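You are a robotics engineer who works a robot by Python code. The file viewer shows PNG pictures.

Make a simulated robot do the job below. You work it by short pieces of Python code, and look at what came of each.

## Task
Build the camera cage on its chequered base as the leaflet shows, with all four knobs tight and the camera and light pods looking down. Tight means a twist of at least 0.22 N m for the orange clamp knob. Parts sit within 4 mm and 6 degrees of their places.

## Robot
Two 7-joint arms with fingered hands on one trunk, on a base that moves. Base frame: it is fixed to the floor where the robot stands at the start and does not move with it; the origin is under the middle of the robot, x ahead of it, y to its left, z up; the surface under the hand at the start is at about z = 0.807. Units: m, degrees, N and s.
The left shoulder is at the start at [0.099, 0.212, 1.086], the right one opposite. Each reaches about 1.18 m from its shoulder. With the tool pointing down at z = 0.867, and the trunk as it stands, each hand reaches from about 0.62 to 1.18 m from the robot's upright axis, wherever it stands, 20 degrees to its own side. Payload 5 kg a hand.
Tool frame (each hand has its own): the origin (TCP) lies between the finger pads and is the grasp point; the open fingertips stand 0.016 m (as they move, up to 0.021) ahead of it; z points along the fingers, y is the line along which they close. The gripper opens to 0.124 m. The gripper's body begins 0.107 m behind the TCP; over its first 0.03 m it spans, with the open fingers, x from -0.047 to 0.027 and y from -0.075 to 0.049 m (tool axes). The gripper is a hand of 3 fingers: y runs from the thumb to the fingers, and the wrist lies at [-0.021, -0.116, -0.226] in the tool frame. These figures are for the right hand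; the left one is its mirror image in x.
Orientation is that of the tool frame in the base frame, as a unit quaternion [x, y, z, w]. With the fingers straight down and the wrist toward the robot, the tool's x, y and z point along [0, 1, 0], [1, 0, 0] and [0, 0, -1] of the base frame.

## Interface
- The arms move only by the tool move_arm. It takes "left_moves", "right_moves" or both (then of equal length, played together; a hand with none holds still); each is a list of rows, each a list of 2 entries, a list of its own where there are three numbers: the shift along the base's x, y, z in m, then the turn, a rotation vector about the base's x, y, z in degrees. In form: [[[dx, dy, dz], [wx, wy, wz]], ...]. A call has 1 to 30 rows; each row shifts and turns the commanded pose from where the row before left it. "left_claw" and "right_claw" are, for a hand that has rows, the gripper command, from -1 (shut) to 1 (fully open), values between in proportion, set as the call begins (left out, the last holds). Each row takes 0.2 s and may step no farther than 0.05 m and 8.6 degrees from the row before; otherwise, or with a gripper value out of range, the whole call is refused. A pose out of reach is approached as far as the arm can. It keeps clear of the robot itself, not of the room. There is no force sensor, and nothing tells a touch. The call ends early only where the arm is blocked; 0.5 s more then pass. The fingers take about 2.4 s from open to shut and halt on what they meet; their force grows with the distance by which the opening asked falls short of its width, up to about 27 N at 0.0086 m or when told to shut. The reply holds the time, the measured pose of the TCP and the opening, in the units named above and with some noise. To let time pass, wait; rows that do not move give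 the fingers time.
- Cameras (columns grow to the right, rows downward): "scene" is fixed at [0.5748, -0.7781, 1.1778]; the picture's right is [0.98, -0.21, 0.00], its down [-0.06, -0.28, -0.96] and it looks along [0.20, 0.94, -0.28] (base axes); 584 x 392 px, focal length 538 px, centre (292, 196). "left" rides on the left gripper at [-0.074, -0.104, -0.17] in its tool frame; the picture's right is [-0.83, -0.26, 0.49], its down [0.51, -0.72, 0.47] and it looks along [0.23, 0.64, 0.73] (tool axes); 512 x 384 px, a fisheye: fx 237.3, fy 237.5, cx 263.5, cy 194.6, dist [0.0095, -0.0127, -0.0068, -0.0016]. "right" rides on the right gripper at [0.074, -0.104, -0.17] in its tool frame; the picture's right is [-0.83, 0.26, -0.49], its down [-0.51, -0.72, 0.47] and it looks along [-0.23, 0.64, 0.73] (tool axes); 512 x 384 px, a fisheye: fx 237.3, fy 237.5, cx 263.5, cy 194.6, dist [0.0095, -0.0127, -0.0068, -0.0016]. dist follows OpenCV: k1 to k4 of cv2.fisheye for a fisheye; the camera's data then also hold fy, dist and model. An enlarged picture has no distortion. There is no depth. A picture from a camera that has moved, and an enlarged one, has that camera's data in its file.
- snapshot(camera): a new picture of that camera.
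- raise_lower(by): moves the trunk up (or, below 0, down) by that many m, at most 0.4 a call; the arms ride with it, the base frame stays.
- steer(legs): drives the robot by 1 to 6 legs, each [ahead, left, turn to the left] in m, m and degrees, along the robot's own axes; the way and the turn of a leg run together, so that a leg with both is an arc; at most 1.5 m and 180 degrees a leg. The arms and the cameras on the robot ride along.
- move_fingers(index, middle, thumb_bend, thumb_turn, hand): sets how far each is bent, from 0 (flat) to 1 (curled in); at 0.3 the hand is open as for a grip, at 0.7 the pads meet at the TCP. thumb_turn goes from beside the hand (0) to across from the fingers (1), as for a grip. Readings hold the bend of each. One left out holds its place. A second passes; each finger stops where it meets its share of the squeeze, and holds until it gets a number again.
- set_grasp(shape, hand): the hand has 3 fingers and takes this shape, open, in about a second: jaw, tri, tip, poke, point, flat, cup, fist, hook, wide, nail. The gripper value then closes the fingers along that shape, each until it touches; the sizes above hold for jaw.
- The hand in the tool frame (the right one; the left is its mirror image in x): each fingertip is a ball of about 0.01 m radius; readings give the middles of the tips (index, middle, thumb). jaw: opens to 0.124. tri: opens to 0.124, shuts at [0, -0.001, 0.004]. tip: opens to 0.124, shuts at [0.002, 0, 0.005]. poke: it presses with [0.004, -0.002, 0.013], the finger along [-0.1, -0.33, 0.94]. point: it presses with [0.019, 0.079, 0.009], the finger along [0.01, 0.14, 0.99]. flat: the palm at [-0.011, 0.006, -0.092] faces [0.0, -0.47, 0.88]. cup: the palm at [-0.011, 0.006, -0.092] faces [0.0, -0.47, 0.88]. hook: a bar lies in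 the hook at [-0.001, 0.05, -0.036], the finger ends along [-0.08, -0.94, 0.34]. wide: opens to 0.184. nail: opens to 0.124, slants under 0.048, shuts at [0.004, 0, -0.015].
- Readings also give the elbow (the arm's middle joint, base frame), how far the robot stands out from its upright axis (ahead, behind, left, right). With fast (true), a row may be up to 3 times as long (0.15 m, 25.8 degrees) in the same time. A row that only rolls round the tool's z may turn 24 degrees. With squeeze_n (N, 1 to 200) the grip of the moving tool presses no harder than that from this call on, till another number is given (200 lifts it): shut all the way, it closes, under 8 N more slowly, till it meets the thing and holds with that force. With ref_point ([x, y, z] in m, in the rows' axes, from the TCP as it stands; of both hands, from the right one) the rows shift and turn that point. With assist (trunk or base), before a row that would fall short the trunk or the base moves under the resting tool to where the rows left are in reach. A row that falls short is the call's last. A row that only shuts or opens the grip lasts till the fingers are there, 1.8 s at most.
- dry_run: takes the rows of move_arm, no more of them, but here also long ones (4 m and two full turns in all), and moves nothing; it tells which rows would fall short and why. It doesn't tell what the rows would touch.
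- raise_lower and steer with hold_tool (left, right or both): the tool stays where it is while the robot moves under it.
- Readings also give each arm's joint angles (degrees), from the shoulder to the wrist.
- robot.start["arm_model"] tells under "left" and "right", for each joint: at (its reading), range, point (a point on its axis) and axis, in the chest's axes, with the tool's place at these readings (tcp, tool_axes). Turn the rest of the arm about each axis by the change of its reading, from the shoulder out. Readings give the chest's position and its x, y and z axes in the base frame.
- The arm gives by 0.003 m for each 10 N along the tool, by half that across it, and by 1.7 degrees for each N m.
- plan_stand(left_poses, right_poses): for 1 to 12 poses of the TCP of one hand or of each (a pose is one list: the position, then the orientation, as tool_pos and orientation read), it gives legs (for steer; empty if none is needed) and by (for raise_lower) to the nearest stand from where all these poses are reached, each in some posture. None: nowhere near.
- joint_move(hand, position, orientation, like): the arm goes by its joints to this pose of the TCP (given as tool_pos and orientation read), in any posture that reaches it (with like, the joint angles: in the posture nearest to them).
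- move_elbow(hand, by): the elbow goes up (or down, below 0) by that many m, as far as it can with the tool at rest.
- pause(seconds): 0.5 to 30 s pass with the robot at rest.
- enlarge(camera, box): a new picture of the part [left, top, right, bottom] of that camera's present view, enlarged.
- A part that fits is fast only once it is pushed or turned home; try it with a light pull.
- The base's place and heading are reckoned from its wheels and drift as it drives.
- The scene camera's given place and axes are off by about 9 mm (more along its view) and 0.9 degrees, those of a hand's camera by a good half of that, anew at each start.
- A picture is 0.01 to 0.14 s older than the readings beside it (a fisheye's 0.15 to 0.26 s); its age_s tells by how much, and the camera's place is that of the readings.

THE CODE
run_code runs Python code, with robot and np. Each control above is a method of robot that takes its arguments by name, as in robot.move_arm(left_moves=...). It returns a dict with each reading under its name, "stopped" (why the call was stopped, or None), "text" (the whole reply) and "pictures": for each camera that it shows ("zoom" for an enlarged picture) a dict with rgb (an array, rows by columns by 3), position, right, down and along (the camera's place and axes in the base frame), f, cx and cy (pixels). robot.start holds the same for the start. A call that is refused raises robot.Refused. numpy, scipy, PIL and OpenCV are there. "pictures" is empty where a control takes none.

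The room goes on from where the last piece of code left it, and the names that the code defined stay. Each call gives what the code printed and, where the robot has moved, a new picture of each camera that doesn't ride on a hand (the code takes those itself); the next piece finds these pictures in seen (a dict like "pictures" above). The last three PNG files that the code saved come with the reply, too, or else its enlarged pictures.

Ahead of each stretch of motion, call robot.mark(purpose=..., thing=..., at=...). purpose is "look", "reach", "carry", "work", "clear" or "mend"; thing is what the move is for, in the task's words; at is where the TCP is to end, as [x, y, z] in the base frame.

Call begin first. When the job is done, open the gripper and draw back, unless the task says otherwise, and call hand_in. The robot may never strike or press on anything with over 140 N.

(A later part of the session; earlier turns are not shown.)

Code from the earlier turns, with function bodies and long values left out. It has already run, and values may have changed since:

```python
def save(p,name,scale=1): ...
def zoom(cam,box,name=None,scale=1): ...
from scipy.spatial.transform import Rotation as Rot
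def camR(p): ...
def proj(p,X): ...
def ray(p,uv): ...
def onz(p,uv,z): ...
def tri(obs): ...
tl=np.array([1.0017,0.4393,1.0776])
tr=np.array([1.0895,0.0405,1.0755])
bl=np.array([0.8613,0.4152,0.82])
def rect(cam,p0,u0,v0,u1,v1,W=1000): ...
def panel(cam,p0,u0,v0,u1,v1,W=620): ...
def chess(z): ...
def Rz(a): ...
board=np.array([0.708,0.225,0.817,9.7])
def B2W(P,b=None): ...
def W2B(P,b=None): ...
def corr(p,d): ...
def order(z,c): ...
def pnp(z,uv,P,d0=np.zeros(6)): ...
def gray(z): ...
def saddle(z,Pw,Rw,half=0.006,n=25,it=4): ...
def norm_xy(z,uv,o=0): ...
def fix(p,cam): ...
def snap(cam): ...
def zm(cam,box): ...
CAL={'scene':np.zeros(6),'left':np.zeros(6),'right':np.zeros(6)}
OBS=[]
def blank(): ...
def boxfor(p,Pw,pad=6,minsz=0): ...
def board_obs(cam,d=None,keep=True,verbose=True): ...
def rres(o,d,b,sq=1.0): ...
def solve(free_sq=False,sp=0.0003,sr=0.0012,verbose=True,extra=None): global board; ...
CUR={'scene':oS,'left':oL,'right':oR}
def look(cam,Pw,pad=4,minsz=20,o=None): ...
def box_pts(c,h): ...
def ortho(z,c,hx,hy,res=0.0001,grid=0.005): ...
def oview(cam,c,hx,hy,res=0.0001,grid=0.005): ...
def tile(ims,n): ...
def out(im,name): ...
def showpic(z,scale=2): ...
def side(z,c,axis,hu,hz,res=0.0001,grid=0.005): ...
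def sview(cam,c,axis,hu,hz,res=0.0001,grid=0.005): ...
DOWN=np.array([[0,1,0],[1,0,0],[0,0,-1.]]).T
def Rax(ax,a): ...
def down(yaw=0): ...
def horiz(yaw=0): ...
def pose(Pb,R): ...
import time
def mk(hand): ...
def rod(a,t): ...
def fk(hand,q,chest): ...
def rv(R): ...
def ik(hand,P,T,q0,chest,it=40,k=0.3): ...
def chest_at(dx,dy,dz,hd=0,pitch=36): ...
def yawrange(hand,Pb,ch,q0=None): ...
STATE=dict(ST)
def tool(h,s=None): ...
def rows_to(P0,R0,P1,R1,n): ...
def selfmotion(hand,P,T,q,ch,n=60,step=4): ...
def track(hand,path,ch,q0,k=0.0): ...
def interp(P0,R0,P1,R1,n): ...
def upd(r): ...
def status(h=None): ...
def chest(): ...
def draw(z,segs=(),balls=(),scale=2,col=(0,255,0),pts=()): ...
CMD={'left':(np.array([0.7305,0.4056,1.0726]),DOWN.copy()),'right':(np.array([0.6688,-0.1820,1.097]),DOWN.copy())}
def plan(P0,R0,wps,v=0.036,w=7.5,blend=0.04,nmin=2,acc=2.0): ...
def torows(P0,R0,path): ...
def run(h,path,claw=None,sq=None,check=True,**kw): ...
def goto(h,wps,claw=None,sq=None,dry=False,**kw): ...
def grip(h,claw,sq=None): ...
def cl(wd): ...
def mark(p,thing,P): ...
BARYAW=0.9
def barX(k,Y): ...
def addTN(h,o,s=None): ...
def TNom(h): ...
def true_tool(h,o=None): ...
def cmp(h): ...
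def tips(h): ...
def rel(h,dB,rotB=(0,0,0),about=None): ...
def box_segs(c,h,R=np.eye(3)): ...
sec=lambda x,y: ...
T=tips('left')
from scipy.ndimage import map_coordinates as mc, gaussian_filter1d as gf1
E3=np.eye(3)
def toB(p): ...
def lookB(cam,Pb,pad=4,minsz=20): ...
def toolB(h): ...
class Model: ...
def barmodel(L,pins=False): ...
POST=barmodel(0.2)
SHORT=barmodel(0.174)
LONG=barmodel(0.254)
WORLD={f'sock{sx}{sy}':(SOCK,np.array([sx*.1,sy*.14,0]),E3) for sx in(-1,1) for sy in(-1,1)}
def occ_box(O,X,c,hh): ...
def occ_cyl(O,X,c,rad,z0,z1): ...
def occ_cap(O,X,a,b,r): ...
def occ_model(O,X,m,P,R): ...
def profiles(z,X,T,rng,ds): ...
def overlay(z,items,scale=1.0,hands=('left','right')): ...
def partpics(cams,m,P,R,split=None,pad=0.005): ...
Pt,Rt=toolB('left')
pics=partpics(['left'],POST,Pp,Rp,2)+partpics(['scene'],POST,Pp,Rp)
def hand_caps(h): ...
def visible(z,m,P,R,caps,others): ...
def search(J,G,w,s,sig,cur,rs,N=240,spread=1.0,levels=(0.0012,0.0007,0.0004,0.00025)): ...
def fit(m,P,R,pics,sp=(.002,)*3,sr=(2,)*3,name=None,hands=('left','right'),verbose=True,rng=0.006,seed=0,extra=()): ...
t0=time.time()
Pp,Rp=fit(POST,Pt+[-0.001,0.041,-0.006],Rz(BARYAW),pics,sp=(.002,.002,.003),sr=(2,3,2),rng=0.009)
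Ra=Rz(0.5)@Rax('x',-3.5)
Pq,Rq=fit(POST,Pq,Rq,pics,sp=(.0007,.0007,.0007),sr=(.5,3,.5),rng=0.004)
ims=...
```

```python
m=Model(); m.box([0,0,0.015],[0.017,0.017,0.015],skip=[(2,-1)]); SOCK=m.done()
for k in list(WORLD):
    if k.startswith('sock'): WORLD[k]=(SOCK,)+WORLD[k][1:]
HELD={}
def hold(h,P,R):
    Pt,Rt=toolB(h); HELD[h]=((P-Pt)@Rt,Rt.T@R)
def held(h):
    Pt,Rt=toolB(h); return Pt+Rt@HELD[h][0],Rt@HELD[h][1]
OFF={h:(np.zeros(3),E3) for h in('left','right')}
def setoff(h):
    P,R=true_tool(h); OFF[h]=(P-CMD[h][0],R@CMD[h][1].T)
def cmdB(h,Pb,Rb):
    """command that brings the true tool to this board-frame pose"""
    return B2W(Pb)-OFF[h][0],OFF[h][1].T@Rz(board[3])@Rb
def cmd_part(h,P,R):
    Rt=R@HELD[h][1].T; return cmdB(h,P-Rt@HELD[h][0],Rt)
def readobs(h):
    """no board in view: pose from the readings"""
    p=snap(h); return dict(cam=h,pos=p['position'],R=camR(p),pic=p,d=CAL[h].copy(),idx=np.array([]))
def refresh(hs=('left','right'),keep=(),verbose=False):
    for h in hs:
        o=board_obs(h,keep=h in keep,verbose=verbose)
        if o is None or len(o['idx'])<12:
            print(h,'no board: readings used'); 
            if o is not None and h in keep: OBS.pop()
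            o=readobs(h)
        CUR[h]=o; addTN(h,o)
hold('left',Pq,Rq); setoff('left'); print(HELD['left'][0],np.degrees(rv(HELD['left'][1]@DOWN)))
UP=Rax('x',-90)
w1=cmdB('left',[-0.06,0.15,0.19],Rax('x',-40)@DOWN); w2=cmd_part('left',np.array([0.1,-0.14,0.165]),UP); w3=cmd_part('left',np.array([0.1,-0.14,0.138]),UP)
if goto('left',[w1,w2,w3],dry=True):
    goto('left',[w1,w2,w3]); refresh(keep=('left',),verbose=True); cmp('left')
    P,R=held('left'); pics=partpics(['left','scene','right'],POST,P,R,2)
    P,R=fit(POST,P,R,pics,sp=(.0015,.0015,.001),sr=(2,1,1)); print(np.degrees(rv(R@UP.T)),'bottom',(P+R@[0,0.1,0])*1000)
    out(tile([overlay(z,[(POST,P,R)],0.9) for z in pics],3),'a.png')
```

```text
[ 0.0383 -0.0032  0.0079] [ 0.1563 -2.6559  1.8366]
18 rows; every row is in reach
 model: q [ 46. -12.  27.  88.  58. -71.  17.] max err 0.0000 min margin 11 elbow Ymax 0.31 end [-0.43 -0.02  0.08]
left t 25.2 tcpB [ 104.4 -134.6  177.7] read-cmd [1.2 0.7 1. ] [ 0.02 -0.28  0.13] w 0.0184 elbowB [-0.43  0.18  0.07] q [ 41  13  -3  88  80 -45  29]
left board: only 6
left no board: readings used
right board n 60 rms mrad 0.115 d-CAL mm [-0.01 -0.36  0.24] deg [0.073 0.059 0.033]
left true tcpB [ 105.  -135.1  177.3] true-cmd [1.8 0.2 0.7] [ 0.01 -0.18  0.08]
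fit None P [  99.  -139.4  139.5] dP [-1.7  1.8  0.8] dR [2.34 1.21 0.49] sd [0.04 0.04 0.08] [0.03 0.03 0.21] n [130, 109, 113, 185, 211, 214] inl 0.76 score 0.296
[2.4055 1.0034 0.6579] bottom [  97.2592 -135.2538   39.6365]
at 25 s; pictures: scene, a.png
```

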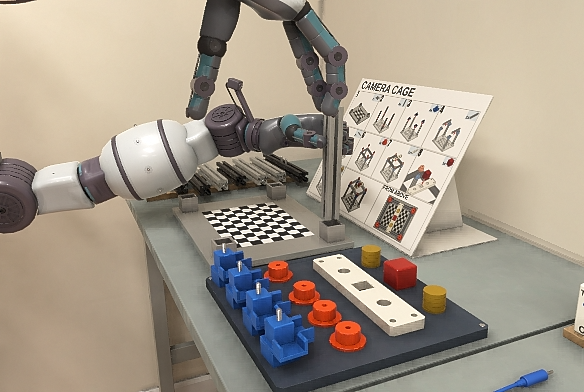

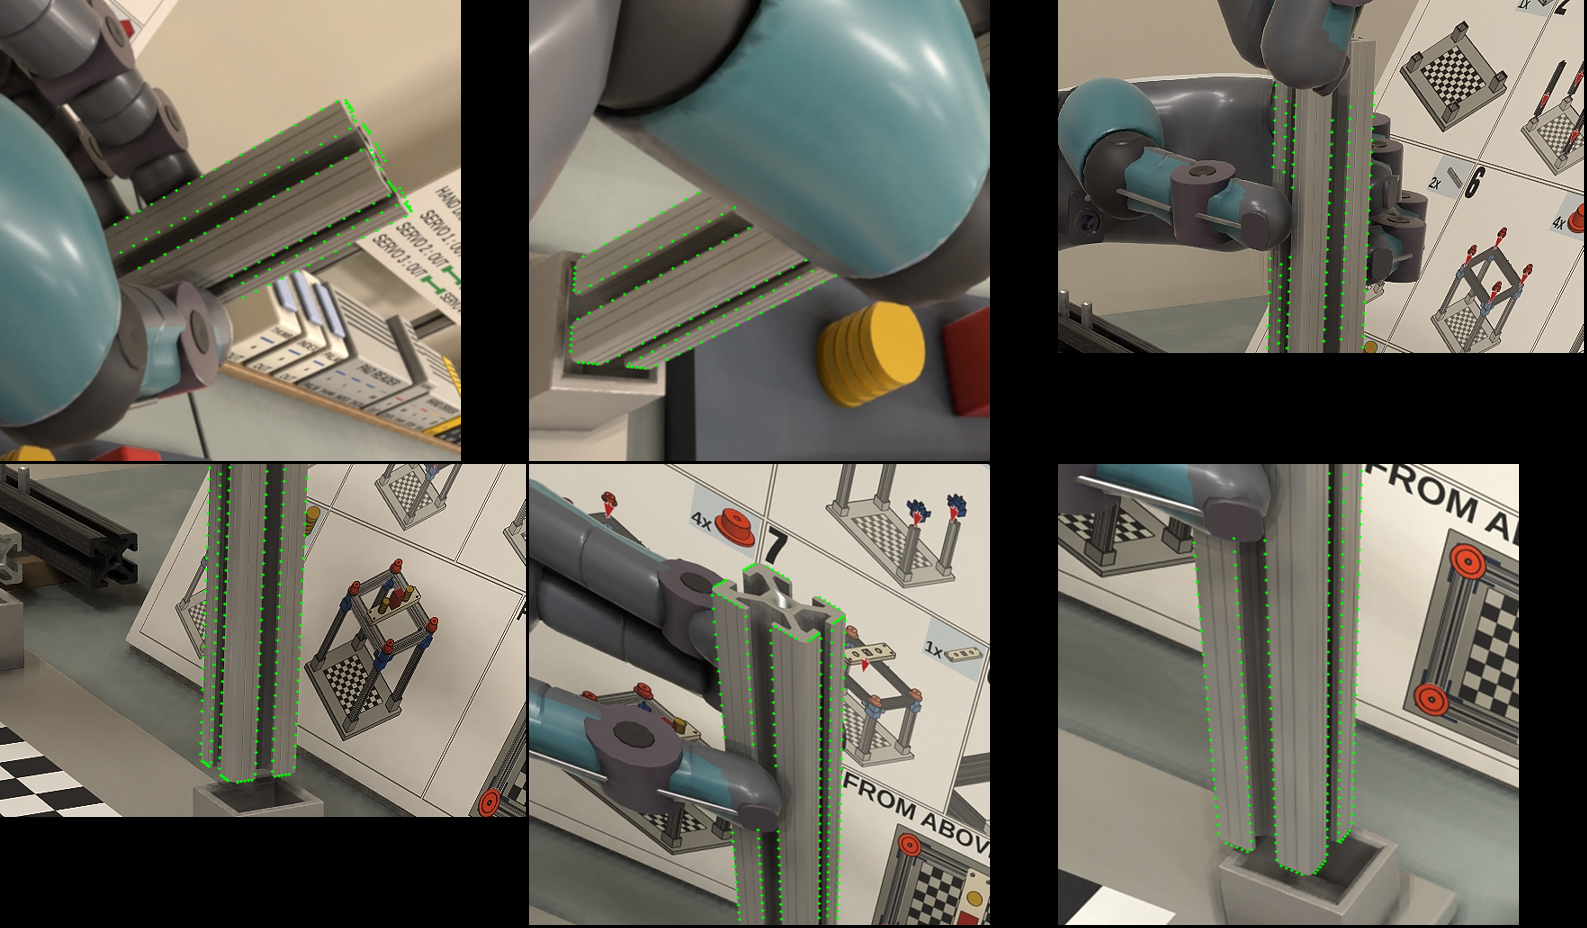

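```python
def adjust(h,P,R,Pt,Rt):
    """new command that takes a held part from (P,R) to (Pt,Rt), board frame"""
    Rb=Rz(board[3]); dR=Rb@Rt@R.T@Rb.T; c=B2W(P); Pc,Rc=CMD[h]; Ptrue=Pc+OFF[h][0]
    return B2W(Pt)+dR@(Ptrue-c)-OFF[h][0],dR@Rc
def sockfit(nm,cams=('right','scene'),extra=()):
    mm,P0,R0=WORLD[nm]; pc=partpics(cams,mm,P0,R0); return fit(mm,P0,R0,pc,sp=(.001,.001,.0005),sr=(.05,.05,.05),name=nm,rng=0.003,extra=extra)[0]
def postfit(P,R,cams=('scene','right'),sp=(.001,.001,.001),sr=(1,1,1),name=None):
    pics=partpics(cams,POST,P,R,2); P,R=fit(POST,P,R,pics,sp=sp,sr=sr,name=name,rng=0.005)
    print('  tilt',np.round(np.degrees(rv(R@UP.T)),2),'bottom',np.round((P+R@[0,0.1,0])*1000,1)); return P,R,pics
P,R,pics=postfit(P,R); Sk=sockfit('sock1-1',extra=[(POST,P,R)])
tg=np.array([Sk[0],Sk[1],0.1325]); 
goto('left',[adjust('left',P,R,tg,UP)],v=0.005,w=1.2); refresh(['right'])
P,R,pics=postfit(tg,UP); Sk=sockfit('sock1-1',extra=[(POST,P,R)])
c=np.array([0.1,-0.14,0.033])
out(tile([showpic(lookB(cam,box_pts(c,[.02,.02,.012])),0.9) for cam in('scene','right')],2),'a.png')
```

```text
fit None P [  99.1 -139.4  139.6] dP [0.1 0.  0. ] dR [ 0.13 -0.18 -0.14] sd [0.08 0.07 0.11] [0.04 0.06 0.24] n [112, 186, 212, 215] inl 0.81 score 0.340
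  tilt [2.54 0.82 0.52] bottom [  97.7 -135.    39.7]
fit sock1-1 P [  99.  -140.5    0.4] dP [-1.  -0.5  0.4] dR [ 0. -0. -0.] sd [0.16 0.16 0.17] [0.05 0.05 0.05] n [60, 68] inl 0.87 score 0.279
left t 26.6 tcpB [ 104.2 -132.8  169.8] read-cmd [1.6 2.  0.4] [-0.04 -0.03 -0.02] w 0.0185 elbowB [-0.44  0.17  0.06] q [ 40  12  -2  86  85 -45  24]
fit None P [  98.8 -139.4  131.4] dP [-0.1  1.1 -1.1] dR [-0.15  0.15 -0.32] sd [0.08 0.07 0.11] [0.05 0.06 0.24] n [119, 187, 209, 221] inl 0.82 score 0.316
  tilt [-0.15  0.15 -0.32] bottom [  98.6 -139.7   31.4]
fit sock1-1 P [  99.1 -140.2    0.2] dP [-0.9 -0.2  0.2] dR [ 0. -0. -0.] sd [0.16 0.17 0.18] [0.05 0.05 0.05] n [59, 59] inl 0.90 score 0.270
at 27 s; pictures: scene, a.png
```

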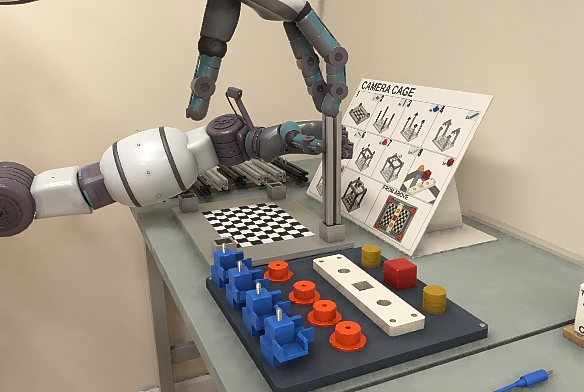

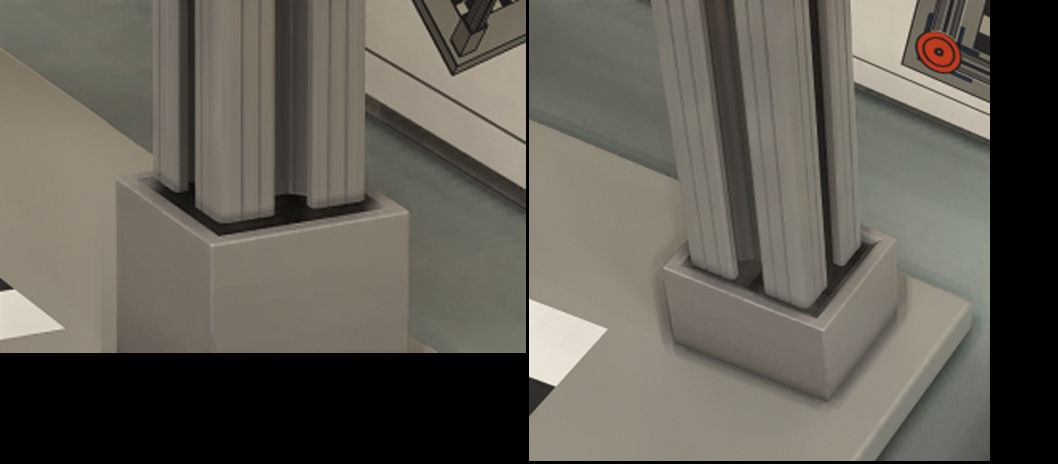

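```python
goto('left',[rel('left',[0.0004,-0.0005,-0.003],[0.1,-0.1,0.2],about=B2W(P+R@[0,0.1,0])),rel('left',[0.0004,-0.0005,-0.029],[0.1,-0.1,0.2],about=B2W(P+R@[0,0.1,0]))],v=0.006)
refresh(['right']); P,R,pics=postfit(np.array([0.099,-0.14,0.1025]),UP,sp=(.001,.001,.003))
mark('work','first post',B2W([0.104,-0.133,0.136]))
goto('left',[rel('left',[0,0,-0.006])],v=0.002); print(STATE['left_fingertips'])
refresh(['right']); P,R,pics=postfit(np.array([0.099,-0.14,0.1]),UP,sp=(.001,.001,.003))
out(tile([overlay(z,[(POST,P,R)],0.8) for z in pics[1:]],3),'a.png')
```

```text
left t 28.2 tcpB [ 104.2 -133.2  143.3] read-cmd [1.4 2.3 2.9] [-0.2   0.02 -0.27] w 0.0185 elbowB [-0.44  0.18  0.07] q [ 40  13  -4  83  90 -42  20]
fit None P [  98.5 -140.8  105.4] dP [-0.5 -0.8  2.9] dR [-0.09 -0.05 -0.2 ] sd [0.09 0.08 0.14] [0.08 0.09 0.28] n [185, 126, 214, 172] inl 0.72 score 0.283
  tilt [-0.09 -0.05 -0.2 ] bottom [  98.6 -140.9    5.4]
left t 29.4 tcpB [ 104.6 -133.7  144. ] read-cmd [1.8 1.8 9.6] [ 0.05 -0.4  -0.22] w 0.0185 elbowB [-0.44  0.17  0.07] q [ 40  13  -4  83  90 -43  18]
[[-0.0086, 0.0177, 0.0048], [0.0159, 0.019, 0.004], [-0.0003, -0.0198, 0.0028]]
fit None P [  98.3 -140.2  105. ] dP [-0.7 -0.2  5. ] dR [-0.12 -0.45 -0.09] sd [0.09 0.08 0.13] [0.08 0.09 0.27] n [188, 124, 219, 168] inl 0.76 score 0.288
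  tilt [-0.12 -0.45 -0.09] bottom [  99.1 -140.4    5. ]
at 29 s; pictures: scene, a.png
```

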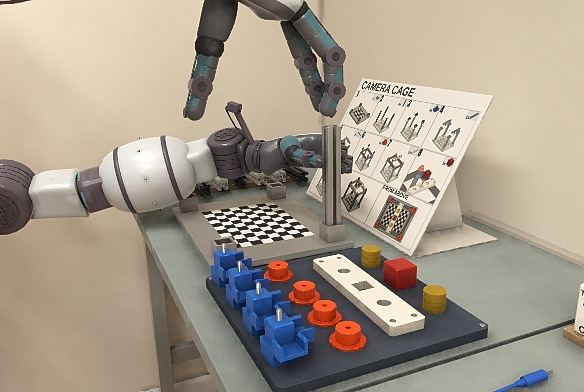

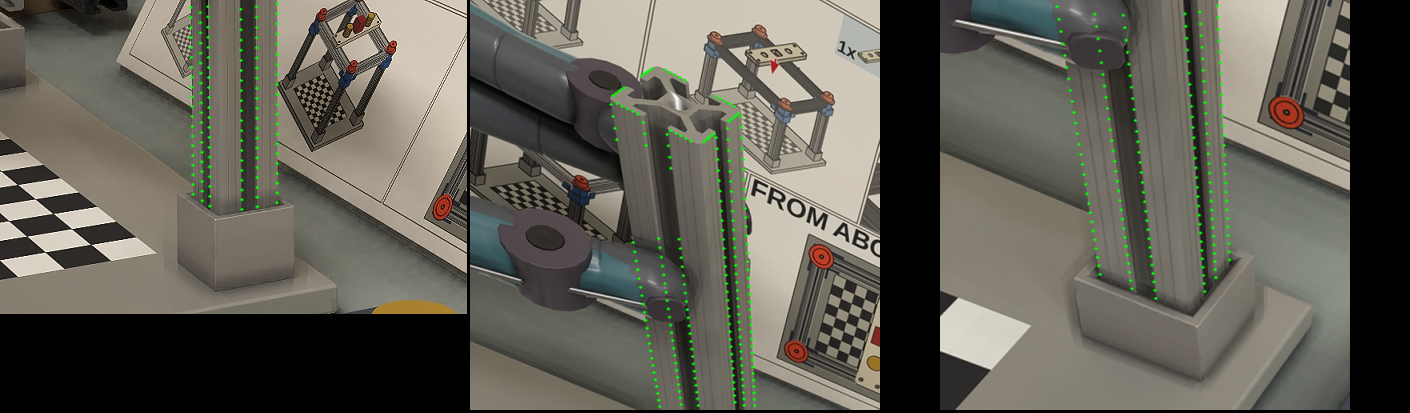

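```python
_,_,pts,axs=fk('left',STATE['left_joint angles'],chest()); print(W2B(pts[3:]))
a=lookB('scene',box_pts([-0.14,0.12,0.06],[.12,.03,.07])); 
out(tile([showpic(a,1.3),showpic(snap('right'),1.5)],2),'a.png')
print(STATE['chest position'])
```

```text
[[-0.4422  0.1747  0.0663]
 [-0.2981  0.1527  0.0614]
 [-0.0107  0.0913  0.1234]
 [ 0.0223  0.0472  0.1229]]
[0.0304, -0.0012, 1.3143]
at 29 s; pictures: a.png
```

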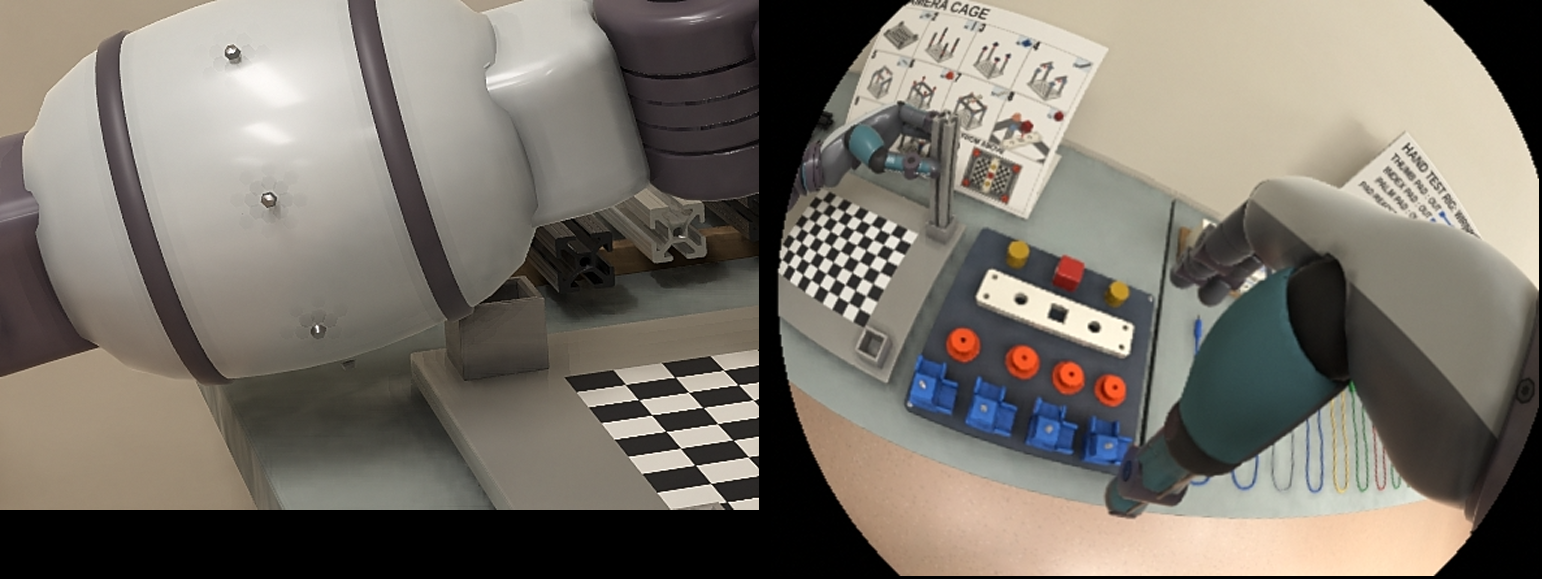

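```python
mark('mend','first post',B2W([0.104,-0.133,0.143]))
goto('left',[rel('left',[0,0,0.008])],v=0.004)
r=upd(robot.move_elbow(hand='left',by=0.08)); status('left')
_,_,pts,axs=fk('left',STATE['left_joint angles'],chest()); print(W2B(pts[3:]))
mark('work','first post',B2W([0.104,-0.133,0.138]))
goto('left',[rel('left',[0,0,-0.007])],v=0.002); print(STATE['left_fingertips'])
refresh(['right']); P,R,pics=postfit(np.array([0.099,-0.14,0.1]),UP,sp=(.001,.001,.003))
blank()
```

```text
left t 30.7 tcpB [ 105.3 -136.   143.8] read-cmd [ 2.5 -0.5  1.4] [-0.13  0.19 -0.33] w 0.0185 elbowB [-0.44  0.18  0.07] q [ 40  13  -4  84  89 -42  20]
left tcpB [ 102.6 -134.6  144. ] w 0.0185 elbowB [-0.393  0.315  0.145] q [47.8, 34.3, -34.3, 83.5, 127.5, -19.8, 5.5]
t 32.4 stopped None chest [0.0326, 0.0008, 1.3135] xyh [-0.0026, -0.0003, -0.0] out [0.896, 0.26, 0.559, 0.663]
[[-0.3931  0.3166  0.1445]
 [-0.2616  0.2585  0.1201]
 [-0.0112  0.0928  0.1248]
 [ 0.0218  0.0487  0.1241]]
left t 33.5 tcpB [ 103.6 -135.1  139.4] read-cmd [0.9 0.4 4. ] [-0.16 -0.15 -0.22] w 0.0185 elbowB [-0.4   0.31  0.14] q [ 47  33 -34  83 127 -21   5]
[[-0.0086, 0.0177, 0.0048], [0.0159, 0.019, 0.004], [-0.0005, -0.0216, 0.0035]]
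fit None P [  98.8 -141.5  100.8] dP [-0.2 -1.5  0.8] dR [ 0.37 -0.01 -0.2 ] sd [0.09 0.08 0.14] [0.09 0.1  0.28] n [182, 125, 211, 171] inl 0.74 score 0.280
  tilt [ 0.37 -0.01 -0.2 ] bottom [  98.8 -140.8    0.8]
at 34 s; pictures: scene
```

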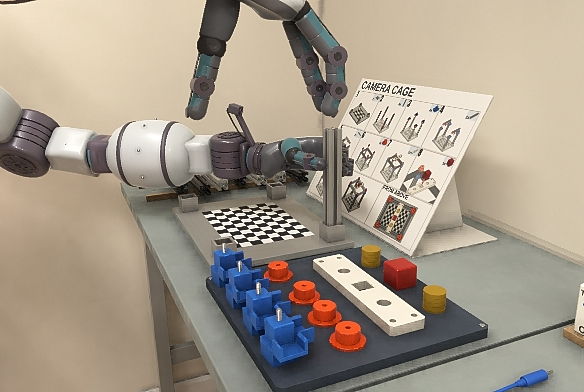

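```python
goto('left',[rel('left',[0,0,0.0055])],v=0.003)
refresh(['right']); P,R,pics=postfit(np.array([0.099,-0.14,0.101]),UP,sp=(.001,.001,.002))
print(STATE['left_fingertips']); CUR['scene']=board_obs('scene',keep=False); blank()
```

```text
left t 34.8 tcpB [ 102.8 -134.5  141.1] read-cmd [0.1 1.  0.2] [-0.01  0.18 -0.22] w 0.0185 elbowB [-0.4   0.31  0.14] q [ 48  34 -34  83 127 -20   5]
fit None P [  97.7 -141.1  102.8] dP [-1.3 -1.1  1.8] dR [-0.   -0.46 -0.27] sd [0.09 0.08 0.13] [0.08 0.09 0.27] n [183, 123, 211, 171] inl 0.78 score 0.287
  tilt [-0.   -0.46 -0.27] bottom [  98.5 -141.1    2.8]
[[-0.0086, 0.0177, 0.0048], [0.0162, 0.0189, 0.0045], [-0.0003, -0.0214, 0.0034]]
scene board n 67 rms mrad 0.045 d-CAL mm [ 0.12 -0.06 -0.  ] deg [ 0.004  0.005 -0.002]
at 35 s; pictures: scene
```

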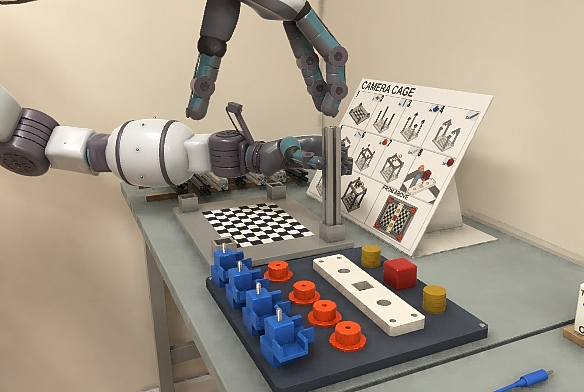

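```python
goto('left',[rel('left',[0.0008,0,-0.0085],[0,0.3,0.2])],v=0.003); print(STATE['left_fingertips'],STATE['chest position'])
refresh(['right']); P,R,pics=postfit(np.array([0.099,-0.14,0.1]),UP,sp=(.001,.001,.002)); Sk=sockfit('sock1-1',extra=[(POST,P,R)])
goto('left',[rel('left',[0,0,0.0075])],v=0.003); print(STATE['left_fingertips'],STATE['chest position'])
refresh(['right']); P,R,pics=postfit(np.array([0.099,-0.14,0.101]),UP,sp=(.001,.001,.002)); blank()
```

```text
left t 35.9 tcpB [ 104.9 -135.5  138.3] read-cmd [1.3 0.  5.9] [-0.1  -0.52  0.1 ] w 0.0185 elbowB [-0.4   0.31  0.14] q [ 47  33 -33  83 127 -20   5]
[[-0.0089, 0.0177, 0.0047], [0.016, 0.0194, 0.0037], [-0.0006, -0.0202, 0.0037]] [0.0308, -0.001, 1.3144]
fit None P [ 100.6 -140.2   99.3] dP [ 1.6 -0.2 -0.7] dR [0.32 0.17 0.27] sd [0.09 0.08 0.14] [0.09 0.1  0.28] n [179, 119, 210, 163] inl 0.76 score 0.278
  tilt [0.32 0.17 0.27] bottom [ 100.3 -139.7   -0.7]
fit sock1-1 P [  99.8 -140.    -0.2] dP [-0.2 -0.  -0.2] dR [-0. -0. -0.] sd [0.16 0.17 0.18] [0.05 0.05 0.05] n [59, 60] inl 0.90 score 0.258
left t 37.1 tcpB [ 104.9 -136.6  139.8] read-cmd [ 1.3 -1.1 -0.1] [-0.06 -0.06  0.1 ] w 0.0179 elbowB [-0.39  0.31  0.14] q [ 48  34 -34  83 127 -20   6]
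[[-0.0076, 0.0183, 0.0049], [0.0157, 0.019, 0.0051], [0.0006, -0.0214, 0.0031]] [0.0331, 0.0012, 1.3138]
fit None P [ 100.8 -140.8  100. ] dP [ 1.8 -0.8 -1. ] dR [0.58 0.25 0.04] sd [0.09 0.08 0.14] [0.08 0.1  0.28] n [179, 126, 212, 172] inl 0.75 score 0.276
  tilt [0.58 0.25 0.04] bottom [ 100.3 -139.8    0. ]
at 37 s; pictures: scene
```

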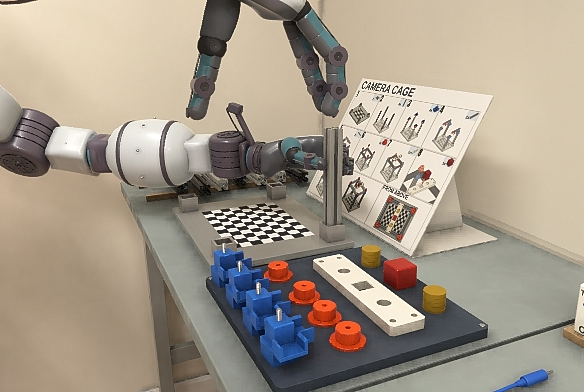

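```python
def topz(xy,z0=0.1):
    P=np.array([xy[0],xy[1],z0]); z=lookB('scene',box_pts([xy[0],xy[1],z0+0.085],[.02,.02,.025]))
    P,R=fit(POST,P,UP,[z],sp=(.001,.00002,.002),sr=(.01,.3,.5),hands=(),verbose=False); return round(P[2]*1000-100,2),z
print(topz([0.1,-0.1405])[0])
goto('left',[rel('left',[0,0,0.002])],v=0.002); print(STATE['left_fingertips'],STATE['chest position'])
zz,z=topz([0.1,-0.1405]); print(zz); out(showpic(z,1),'a.png')
```

```text
0.01
left t 38.0 tcpB [ 105.6 -135.5  142.9] read-cmd [2. 0. 1.] [-0.06 -0.06  0.1 ] w 0.0179 elbowB [-0.39  0.31  0.14] q [ 48  34 -34  84 126 -19   6]
[[-0.0076, 0.0183, 0.0049], [0.0157, 0.019, 0.0051], [0.0006, -0.0214, 0.0031]] [0.0331, 0.0013, 1.3139]
3.15
at 38 s; pictures: scene, a.png
```

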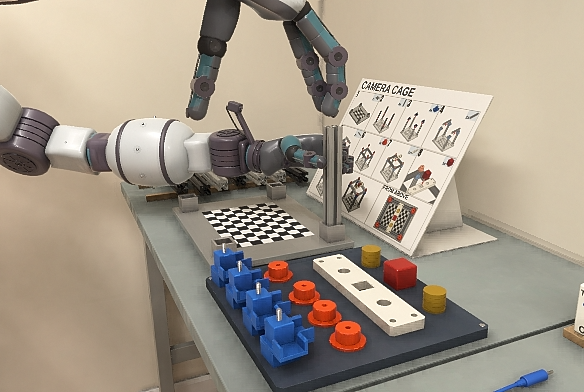

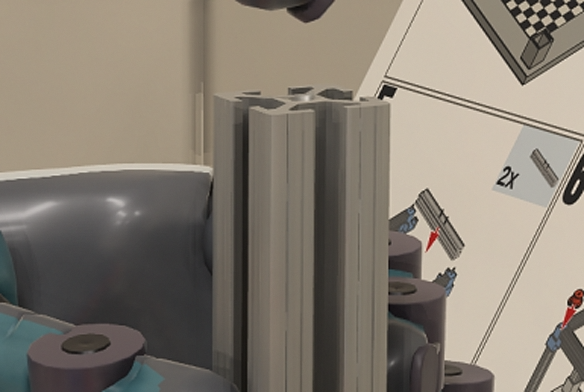

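```python
mark('work','first post',B2W([0.104,-0.135,0.138]))
Z0=W2B(CMD['left'][0])[2]-0.0031   # command at which the free post just stands on the floor
def zto(h,z,**k):
    p=rel(h,[0,0,z-W2B(CMD[h][0])[2]]); return goto(h,[p],**k)
goto('left',[rel('left',[-0.0005,0.0003,0.029],[-0.3,-0.1,0],about=B2W([0.1,-0.14,0.02]))],v=0.012)
goto('left',[rel('left',[0,0,Z0-W2B(CMD['left'][0])[2]+0.002]),rel('left',[0,0,Z0-W2B(CMD['left'][0])[2]-0.0065])],v=0.007,acc=4)
print('pressed',topz([0.1,-0.1405])[0],STATE['chest position'])
for dz in (0.0,0.001,0.002):
    zto('left',Z0+dz,v=0.004); zz=topz([0.1,-0.1405])[0]; print(dz,zz,STATE['chest position'],STATE['left_fingertips'])
    if zz>0.6: break
blank()
```

```text
left t 39.3 tcpB [ 103.8 -134.1  170.8] read-cmd [ 1.   0.5 -0.1] [0.24 0.04 0.1 ] w 0.018 elbowB [-0.38  0.33  0.17] q [ 50  37 -37  86 127 -17  10]
left t 41.4 tcpB [ 104.7 -135.4  137.7] read-cmd [ 1.8 -0.8  5.4] [-0.02 -0.28  0.22] w 0.018 elbowB [-0.4   0.31  0.14] q [ 47  33 -33  83 127 -20   5]
pressed -0.38 [0.0311, -0.0002, 1.3157]
left t 42.2 tcpB [ 103.4 -135.   138.8] read-cmd [ 0.6 -0.5  0. ] [ 0.22 -0.19  0.1 ] w 0.018 elbowB [-0.4   0.31  0.14] q [ 47  34 -33  83 126 -20   6]
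0.0 -0.33 [0.0326, -0.0005, 1.3139] [[-0.0076, 0.0183, 0.0049], [0.0156, 0.0189, 0.0051], [-0.0001, -0.0212, 0.0029]]
left t 42.8 tcpB [ 104.  -134.3  139.5] read-cmd [ 1.1  0.3 -0.3] [ 0.22 -0.19  0.1 ] w 0.018 elbowB [-0.39  0.31  0.14] q [ 47  34 -34  83 126 -20   6]
0.001 0.38 [0.0327, -0.0005, 1.3141] [[-0.0076, 0.0183, 0.0049], [0.0156, 0.0189, 0.0051], [-0.0001, -0.0212, 0.0029]]
left t 43.3 tcpB [ 105.1 -135.4  140.5] read-cmd [ 2.2 -0.8 -0.3] [ 0.22 -0.19  0.1 ] w 0.018 elbowB [-0.39  0.32  0.14] q [ 47  34 -34  83 126 -20   6]
0.002 1.52 [0.0327, -0.0005, 1.3141] [[-0.0076, 0.0183, 0.0049], [0.0156, 0.0189, 0.0051], [-0.0001, -0.0212, 0.0029]]
at 43 s; pictures: scene
```

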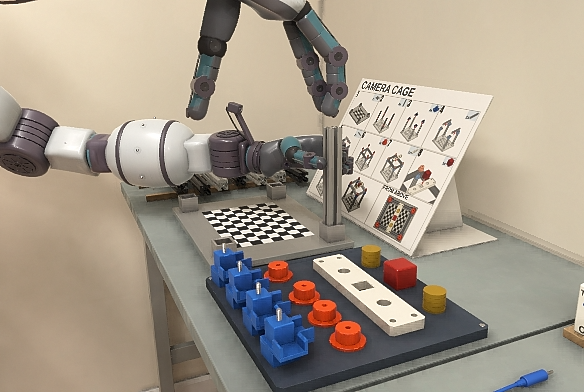

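```python
WORLD['postFR']=(POST,np.array([0.1,-0.14,0.1]),UP)
OBST=[('table',np.array([0.1,-0.3,-0.0325]),np.array([0.3,0.78,0.02]),E3),('wall',np.array([0,0.655,0]),np.array([2,0.1,2]),E3),('backwall',np.array([0.5,0,0]),np.array([0.1,2,2]),E3),
      ('plate',np.array([0,0,-0.006]),np.array([0.125,0.165,0.006]),E3),('tray',np.array([-0.008,-0.35,-0.007]),np.array([0.145,0.145,0.005]),E3)]
a_,b_,c_=W2B(tl),W2B(tr),W2B(bl); ux=(b_-a_)/np.linalg.norm(b_-a_); uy=c_-a_; uy-=ux*(uy@ux); hy=np.linalg.norm(uy)/2; uy/=2*hy
OBST.append(('leaflet',(b_+c_)/2,np.array([np.linalg.norm(b_-a_)/2+.005,hy+.005,0.006]),np.c_[ux,uy,np.cross(ux,uy)]))
def spheres(h,q,ch,hand=True):
    P,R,pts,axs=fk(h,q,ch); S=[]; sg=1 if h=='left' else -1
    S.append((pts[3],0.085,'elbow')); S.append(((pts[3]+pts[4])/2,0.06,'elbow'))
    for t,r in((0,.05),(.15,.055),(.32,.069),(.45,.072),(.58,.069),(.8,.05),(1,.052)): S.append((pts[4]+(pts[5]-pts[4])*t,r,'fore'))
    if hand:
        for p,r in(((.021,-.085,-.185),.04),((.01,-.05,-.145),.038),((.005,0,-.12),.036),((0,.02,-.095),.03),((-.074,-.104,-.175),.025),((-.04,-.1,-.195),.02)): S.append((P+R@(np.array(p)*[sg,1,1]),r,'hand'))
    return [(W2B(c),r,n) for c,r,n in S]
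def clearance(h,q,ch=None,skip=()):
    S=spheres(h,q,ch or chest()); C=np.array([s[0] for s in S]); rr=np.array([s[1] for s in S]); res=[]
    boxes=list(OBST)+[(k,P+R@((m.p.max(0)+m.p.min(0))/2),(m.p.max(0)-m.p.min(0))/2,R) for k,(m,P,R) in WORLD.items() if k not in skip]
    for n,c,hh,R in boxes:
        d=np.linalg.norm(np.maximum(np.abs((C-c)@R)-hh,0),axis=1)-rr; i=d.argmin(); res.append((round(d[i],3),n,S[i][2]))
    g='right' if h=='left' else 'left'; S2=spheres(g,STATE[g+'_joint angles'],ch or chest()); Pg,Rg=tool(g); S2+=[(W2B(Pg+Rg@np.array(t)),0.02,'tip') for t in STATE[g+'_fingertips']]
    res.append((round(min(np.linalg.norm(C-c,axis=1).min()-r-rr[np.linalg.norm(C-c,axis=1).argmin()] for c,r,_ in S2),3),'other arm',''))
    return sorted(res)
def simulate(h,wps,q0=None,start=None,skip=(),**kw):
    path=plan(*(start or CMD[h]),wps,**kw); q=np.array(STATE[h+'_joint angles'] if q0 is None else q0,float); worst={}; em=0; mm=999
    for P,T in path:
        q,e,mg,pts=ik(h,P,T,q,chest(),6,0); em=max(em,e); mm=min(mm,mg)
        for d,n,p in clearance(h,q,skip=skip)[:4]:
            if d<worst.get(n,(9,))[0]: worst[n]=(float(d),p)
    print(' sim',len(path),'rows q',np.round(q).astype(int),'err %.4f margin %.0f'%(em,mm),'elbow',np.round(W2B(pts[3]),2),sorted(worst.items(),key=lambda x:x[1])[:4]); return q
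print(clearance('left',[40,13,-4,83,90,-43,18])[:3]); print(clearance('left',STATE['left_joint angles'])[:3])
z=lookB('right',box_pts([0.21,0.28,0],[.04,.02,.02])); 
zs=lookB('scene',box_pts([0.22,0.28,0],[.04,.02,.02])); out(tile([showpic(zs,1)]+([showpic(z,0.8)] if z else []),2),'a.png')
PD=np.array([barX(6,0.341)+0.0006,0.341,0.05]); RD=Rz(1.0)@DOWN
w=[rel('left',[0,0.06,0.0]),cmdB('left',[0.13,0.12,0.17],Rax('x',-50)@DOWN),cmdB('left',PD+[0,0,0.04],RD),cmdB('left',PD,RD)]
q=simulate('left',w)
```

```text
[(np.float64(-0.001), 'sock-11', 'fore'), (np.float64(0.024), 'table', 'fore'), (np.float64(0.026), 'plate', 'fore')]
[(np.float64(0.021), 'sock-11', 'fore'), (np.float64(0.051), 'plate', 'fore'), (np.float64(0.058), 'postFR', 'hand')]
 sim 17 rows q [ 79  65 -72  77  60 -44  32] err 0.0000 margin 36 elbow [-0.37  0.48  0.38] [('wall', (-0.023, 'elbow')), ('sock-11', (0.022, 'fore')), ('s1', (0.047, 'fore')), ('plate', (0.05, 'fore'))]
at 43 s; pictures: a.png
```

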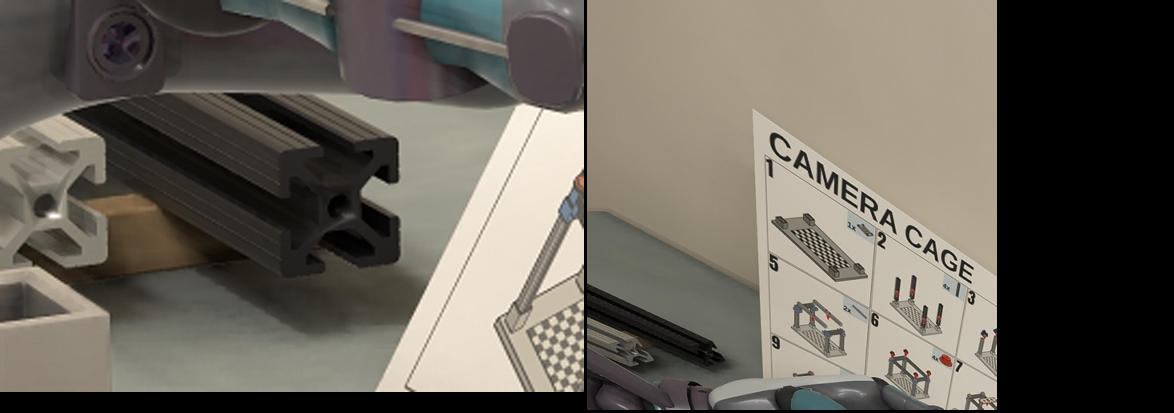

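```python
mark('carry','first post',B2W([0.104,-0.135,0.138]))
zto('left',Z0-0.001,v=0.004)
mark('clear','first post',B2W([0.11,0.0,0.19]))
grip('left',cl(0.05))
w=[rel('left',[0,0.05,0.0]),cmdB('left',[0.11,0.03,0.2],Rax('x',-55)@DOWN)]
q=simulate('left',w); goto('left',w)
r=upd(robot.move_elbow(hand='left',by=-0.12)); status('left'); print(clearance('left',STATE['left_joint angles'])[:3])
print('post top',topz([0.1,-0.14])[0])
w=[cmdB('left',PD+[0,0,0.05],RD),cmdB('left',PD,RD)]; q=simulate('left',w); blank()
```

```text
left t 44.3 tcpB [ 104.8 -135.1  138.8] read-cmd [ 2.  -0.5  1. ] [ 0.22 -0.19  0.1 ] w 0.018 elbowB [-0.4   0.31  0.14] q [ 47  34 -34  83 127 -20   5]
left t 45.8 tcpB [ 104.1 -134.3  136.5] read-cmd [ 1.2  0.2 -1.3] [ 0.22 -0.19  0.1 ] w 0.0466 elbowB [-0.4   0.31  0.14] q [ 47  34 -34  83 127 -20   5]
 sim 8 rows q [ 83  64 -75  95  98 -19  44] err 0.0000 margin 36 elbow [-0.36  0.48  0.39] [('wall', (-0.006, 'elbow')), ('sock-11', (0.019, 'fore')), ('plate', (0.048, 'fore')), ('s1', (0.048, 'fore'))]
left t 48.0 tcpB [108.8  28.5 200.2] read-cmd [-0.  -0.1  0.1] [0.08 0.1  0.1 ] w 0.0467 elbowB [-0.37  0.48  0.37] q [ 77  64 -68  95  94 -22  46]
left tcpB [108.8  28.7 200.6] w 0.0467 elbowB [-0.396  0.434  0.255] q [53.7, 52.9, -31.3, 94.8, 80.7, -39.5, 44.2]
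t 49.6 stopped None chest [0.0326, -0.0006, 1.3144] xyh [-0.0026, -0.0003, -0.0] out [0.883, 0.26, 0.676, 0.663]
[(np.float64(0.035), 'wall', 'elbow'), (np.float64(0.137), 'leaflet', 'hand'), (np.float64(0.191), 's1', 'fore')]
post top -0.32
 sim 12 rows q [ 62  60 -44  77  54 -52  25] err 0.0000 margin 50 elbow [-0.39  0.47  0.32] [('wall', (-0.005, 'elbow')), ('D', (0.091, 'hand')), ('L2', (0.092, 'hand')), ('C', (0.103, 'hand'))]
at 50 s; pictures: scene
```

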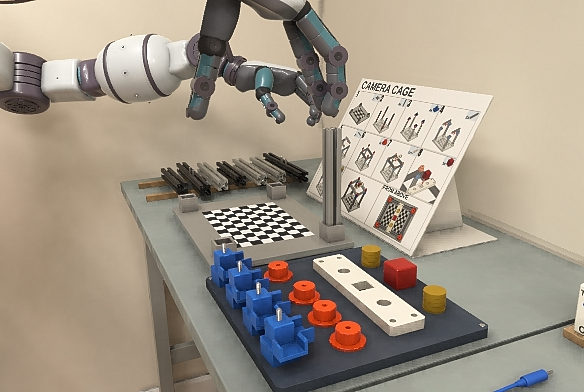

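```python
def simulate(h,wps,q0=None,start=None,skip=(),quiet=False,**kw):
    path=plan(*(start or CMD[h]),wps,**kw); q=np.array(STATE[h+'_joint angles'] if q0 is None else q0,float); worst={}; em=0; mm=999
    for P,T in path:
        q,e,mg,pts=ik(h,P,T,q,chest(),6,0); em=max(em,e); mm=min(mm,mg)
        for d,n,p in clearance(h,q,skip=skip)[:4]:
            if d<worst.get(n,(9,))[0]: worst[n]=(float(d),p)
    W=sorted(worst.items(),key=lambda x:x[1])
    if not quiet: print(' sim',len(path),'rows q',np.round(q).astype(int),'err %.4f margin %.0f'%(em,mm),'elbow',np.round(W2B(pts[3]),2),W[:3])
    return q,W,em
class Unsafe(Exception): pass
def go(h,wps,claw=None,sq=None,minc=0.012,skip=(),**kw):
    q,W,em=simulate(h,wps,skip=skip,**kw)
    if any(d<(0.035 if n=='wall' else minc) for n,(d,p) in W): raise Unsafe(str(W[:3]))
    path=plan(*CMD[h],wps,**kw); k=int(np.ceil(len(path)/29)); t=robot.dry_run(**{h+'_moves':torows(*CMD[h],path[k-1::k]+[path[-1]])})['text']
    if not t.startswith('every'): raise Unsafe(t)
    return run(h,path,claw,sq)
mark('reach','second post',B2W(PD+[0,0,-0.03]))
r=upd(robot.move_elbow(hand='left',by=-0.09)); status('left')
go('left',w,claw=cl(0.028)); refresh(keep=('left',),verbose=True); solve(sp=0.0005,sr=0.0018); cmp('left'); setoff('left')
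T=W2B(tips('left')); print(T*1000)
z=lookB('scene',box_pts([0.156,0.341,0.04],[.06,.01,.03]))
secB=lambda x,y:[(np.array([x+a[0],y,0.0122+a[1]]),np.array([x+b[0],y,0.0122+b[1]])) for a,b in (((-.0125,-.0125),(-.0125,.0125)),((-.0125,.0125),(.0125,.0125)),((.0125,.0125),(.0125,-.0125)))]
out(draw(z,segs=secB(PD[0],0.341),balls=[(t,0.01) for t in T],scale=1.6),'a.png')
```

```text
left tcpB [108.6  28.9 200.4] w 0.0467 elbowB [-0.401  0.367  0.17 ] q [46.3, 39.9, -11.9, 94.9, 71.3, -54.1, 39.3]
t 51.0 stopped None chest [0.0326, -0.0003, 1.3137] xyh [-0.0026, -0.0003, -0.0] out [0.883, 0.26, 0.602, 0.663]
 sim 12 rows q [ 53  53 -26  77  47 -59  18] err 0.0000 margin 50 elbow [-0.4   0.44  0.26] [('wall', (0.024, 'elbow')), ('D', (0.091, 'hand')), ('L2', (0.092, 'hand'))]
Traceback (most recent call last):
  File "code49", line 20, in <module>
    go('left',w,claw=cl(0.028)); refresh(keep=('left',),verbose=True); solve(sp=0.0005,sr=0.0018); cmp('left'); setoff('left')
    ~~^^^^^^^^^^^^^^^^^^^^^^^^^
  File "code49", line 14, in go
    if any(d<(0.035 if n=='wall' else minc) for n,(d,p) in W): raise Unsafe(str(W[:3]))
                                                               ^^^^^^^^^^^^^^^^^^^^^^^^
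Unsafe: [('wall', (0.024, 'elbow')), ('D', (0.091, 'hand')), ('L2', (0.092, 'hand'))]
at 51 s; pictures: scene
```

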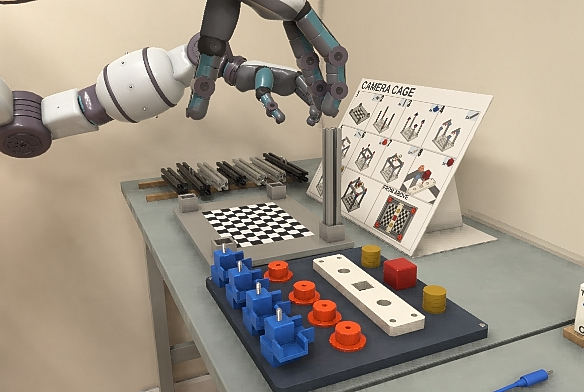

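```python
def elbow_q(h,q,by):
    q=np.array(q,float); ch=chest(); P,T,pts,_=fk(h,q,ch); z1=pts[3][2]+by
    for i in range(80):
        p,R,pts,axs=fk(h,q,ch); J=np.vstack([np.cross(axs,p-pts).T,0.3*axs.T]); nv=np.linalg.svd(J)[2][-1]
        dz=(np.cross(axs[:3],pts[3]-pts[:3])[:,2]*nv[:3]).sum(); e=z1-pts[3][2]
        if abs(e)<0.002 or abs(dz)<0.01: break
        q=q+np.degrees(nv*np.clip(e/dz,-0.05,0.05)+np.linalg.pinv(J)@np.r_[P-p,0.3*rv(T@R.T)])
    return q
HZ=Rax('x',-90)@DOWN
def chain(h,legs,q,start):
    for wps in legs:
        q,W,em=simulate(h,wps,q0=q,start=start); start=wps[-1]
    return q
def carry_post(frm,sx,sy,gh):
    return [cmdB('left',[frm[0],frm[1],0.085],RD),cmdB('left',[(frm[0]+sx*.1)/2,min(0.2,(frm[1]+sy*.14)/2),gh+0.06],Rax('x',-45)@DOWN),cmdB('left',[sx*.1,sy*.14+.005,gh+0.06],HZ),cmdB('left',[sx*.1,sy*.14+.005,gh],HZ)]
def back(sx,sy,gh,to):
    return [cmdB('left',[sx*.1,sy*.14+.05,gh],HZ),cmdB('left',[(to[0]+sx*.1)/2,max(sy*.14+.07,0.12),gh+0.04],Rax('x',-45)@DOWN),cmdB('left',[to[0],to[1],0.08],RD),cmdB('left',[to[0],to[1],0.018],RD)]
for by in (-0.03,-0.05):
    print(by); q=elbow_q('left',STATE['left_joint angles'],by)
    chain('left',[[cmdB('left',PD+[0,0,0.05],RD),cmdB('left',PD-[0,0,0.03],RD)],carry_post(PD,-1,-1,0.114),back(-1,-1,0.114,[0.106,0.31]),carry_post([0.106,0.31],1,1,0.145),back(1,1,0.145,[0.006,0.338]),carry_post([0.006,0.338],-1,1,0.114),back(-1,1,0.114,[-0.094,0.35])],q,CMD['left'])
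```

```text
-0.03
 sim 13 rows q [ 50  48 -19  75  43 -60  14] err 0.0000 margin 47 elbow [-0.4   0.42  0.22] [('wall', (0.042, 'elbow')), ('D', (0.061, 'hand')), ('L2', (0.062, 'hand'))]
 sim 21 rows q [ 15  14  -4 110  86 -37  22] err 0.0000 margin 28 elbow [-0.64  0.22  0.03] [('wall', (0.034, 'elbow')), ('table', (0.055, 'fore')), ('plate', (0.069, 'hand'))]
 sim 18 rows q [ 42  52 -18  87  41 -61  23] err 0.0000 margin 32 elbow [-0.44  0.44  0.22] [('wall', (0.011, 'elbow')), ('table', (0.055, 'fore')), ('C', (0.059, 'hand'))]
 sim 17 rows q [ 38  26  13  74 106 -62   9] err 0.0000 margin 49 elbow [-0.45  0.29  0.1 ] [('wall', (0.017, 'elbow')), ('s1', (0.019, 'fore')), ('table', (0.04, 'fore'))]
 sim 17 rows q [ 23  59  -6 101  42 -59  28] err 0.0000 margin 40 elbow [-0.53  0.5   0.24] [('wall', (-0.038, 'elbow')), ('s1', (0.02, 'fore')), ('table', (0.042, 'fore'))]
 sim 17 rows q [ 10  24  21 101 111 -58  10] err 0.0000 margin 33 elbow [-0.66  0.32  0.06] [('wall', (-0.044, 'elbow')), ('s1', (0.049, 'hand')), ('table', (0.055, 'fore'))]
 sim 17 rows q [ -1  61  11 113  41 -57  32] err 0.0000 margin 27 elbow [-0.62  0.53  0.27] [('wall', (-0.067, 'elbow')), ('s1', (0.049, 'hand')), ('table', (0.055, 'fore'))]
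-0.05
 sim 13 rows q [ 48  45 -13  75  40 -62  11] err 0.0000 margin 44 elbow [-0.4  0.4  0.2] [('wall', (0.06, 'elbow')), ('D', (0.061, 'hand')), ('L2', (0.062, 'hand'))]
 sim 21 rows q [ 15   7   2 110  82 -45  21] err 0.0000 margin 28 elbow [-0.65  0.16  0.02] [('table', (0.055, 'fore')), ('wall', (0.057, 'elbow')), ('plate', (0.069, 'hand'))]
 sim 18 rows q [ 41  47 -12  87  38 -64  18] err 0.0000 margin 31 elbow [-0.44  0.42  0.2 ] [('wall', (0.038, 'elbow')), ('table', (0.055, 'fore')), ('C', (0.059, 'hand'))]
 sim 17 rows q [ 39  22  19  74  99 -67  10] err 0.0000 margin 45 elbow [-0.44  0.26  0.09] [('s1', (0.016, 'fore')), ('table', (0.035, 'fore')), ('wall', (0.039, 'elbow'))]
 sim 17 rows q [ 22  52   0 101  40 -64  21] err 0.0000 margin 40 elbow [-0.54  0.47  0.2 ] [('wall', (-0.008, 'elbow')), ('s1', (0.016, 'fore')), ('table', (0.036, 'fore'))]
 sim 17 rows q [ 13  18  27 101 104 -65  12] err 0.0000 margin 33 elbow [-0.65  0.27  0.04] [('wall', (-0.011, 'elbow')), ('s1', (0.049, 'hand')), ('table', (0.055, 'fore'))]
 sim 17 rows q [  3  51  15 113  40 -64  22] err 0.0000 margin 27 elbow [-0.64  0.48  0.2 ] [('wall', (-0.027, 'elbow')), ('s1', (0.049, 'hand')), ('table', (0.055, 'fore'))]
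at 51 s; pictures: none, as the robot has not moved
```

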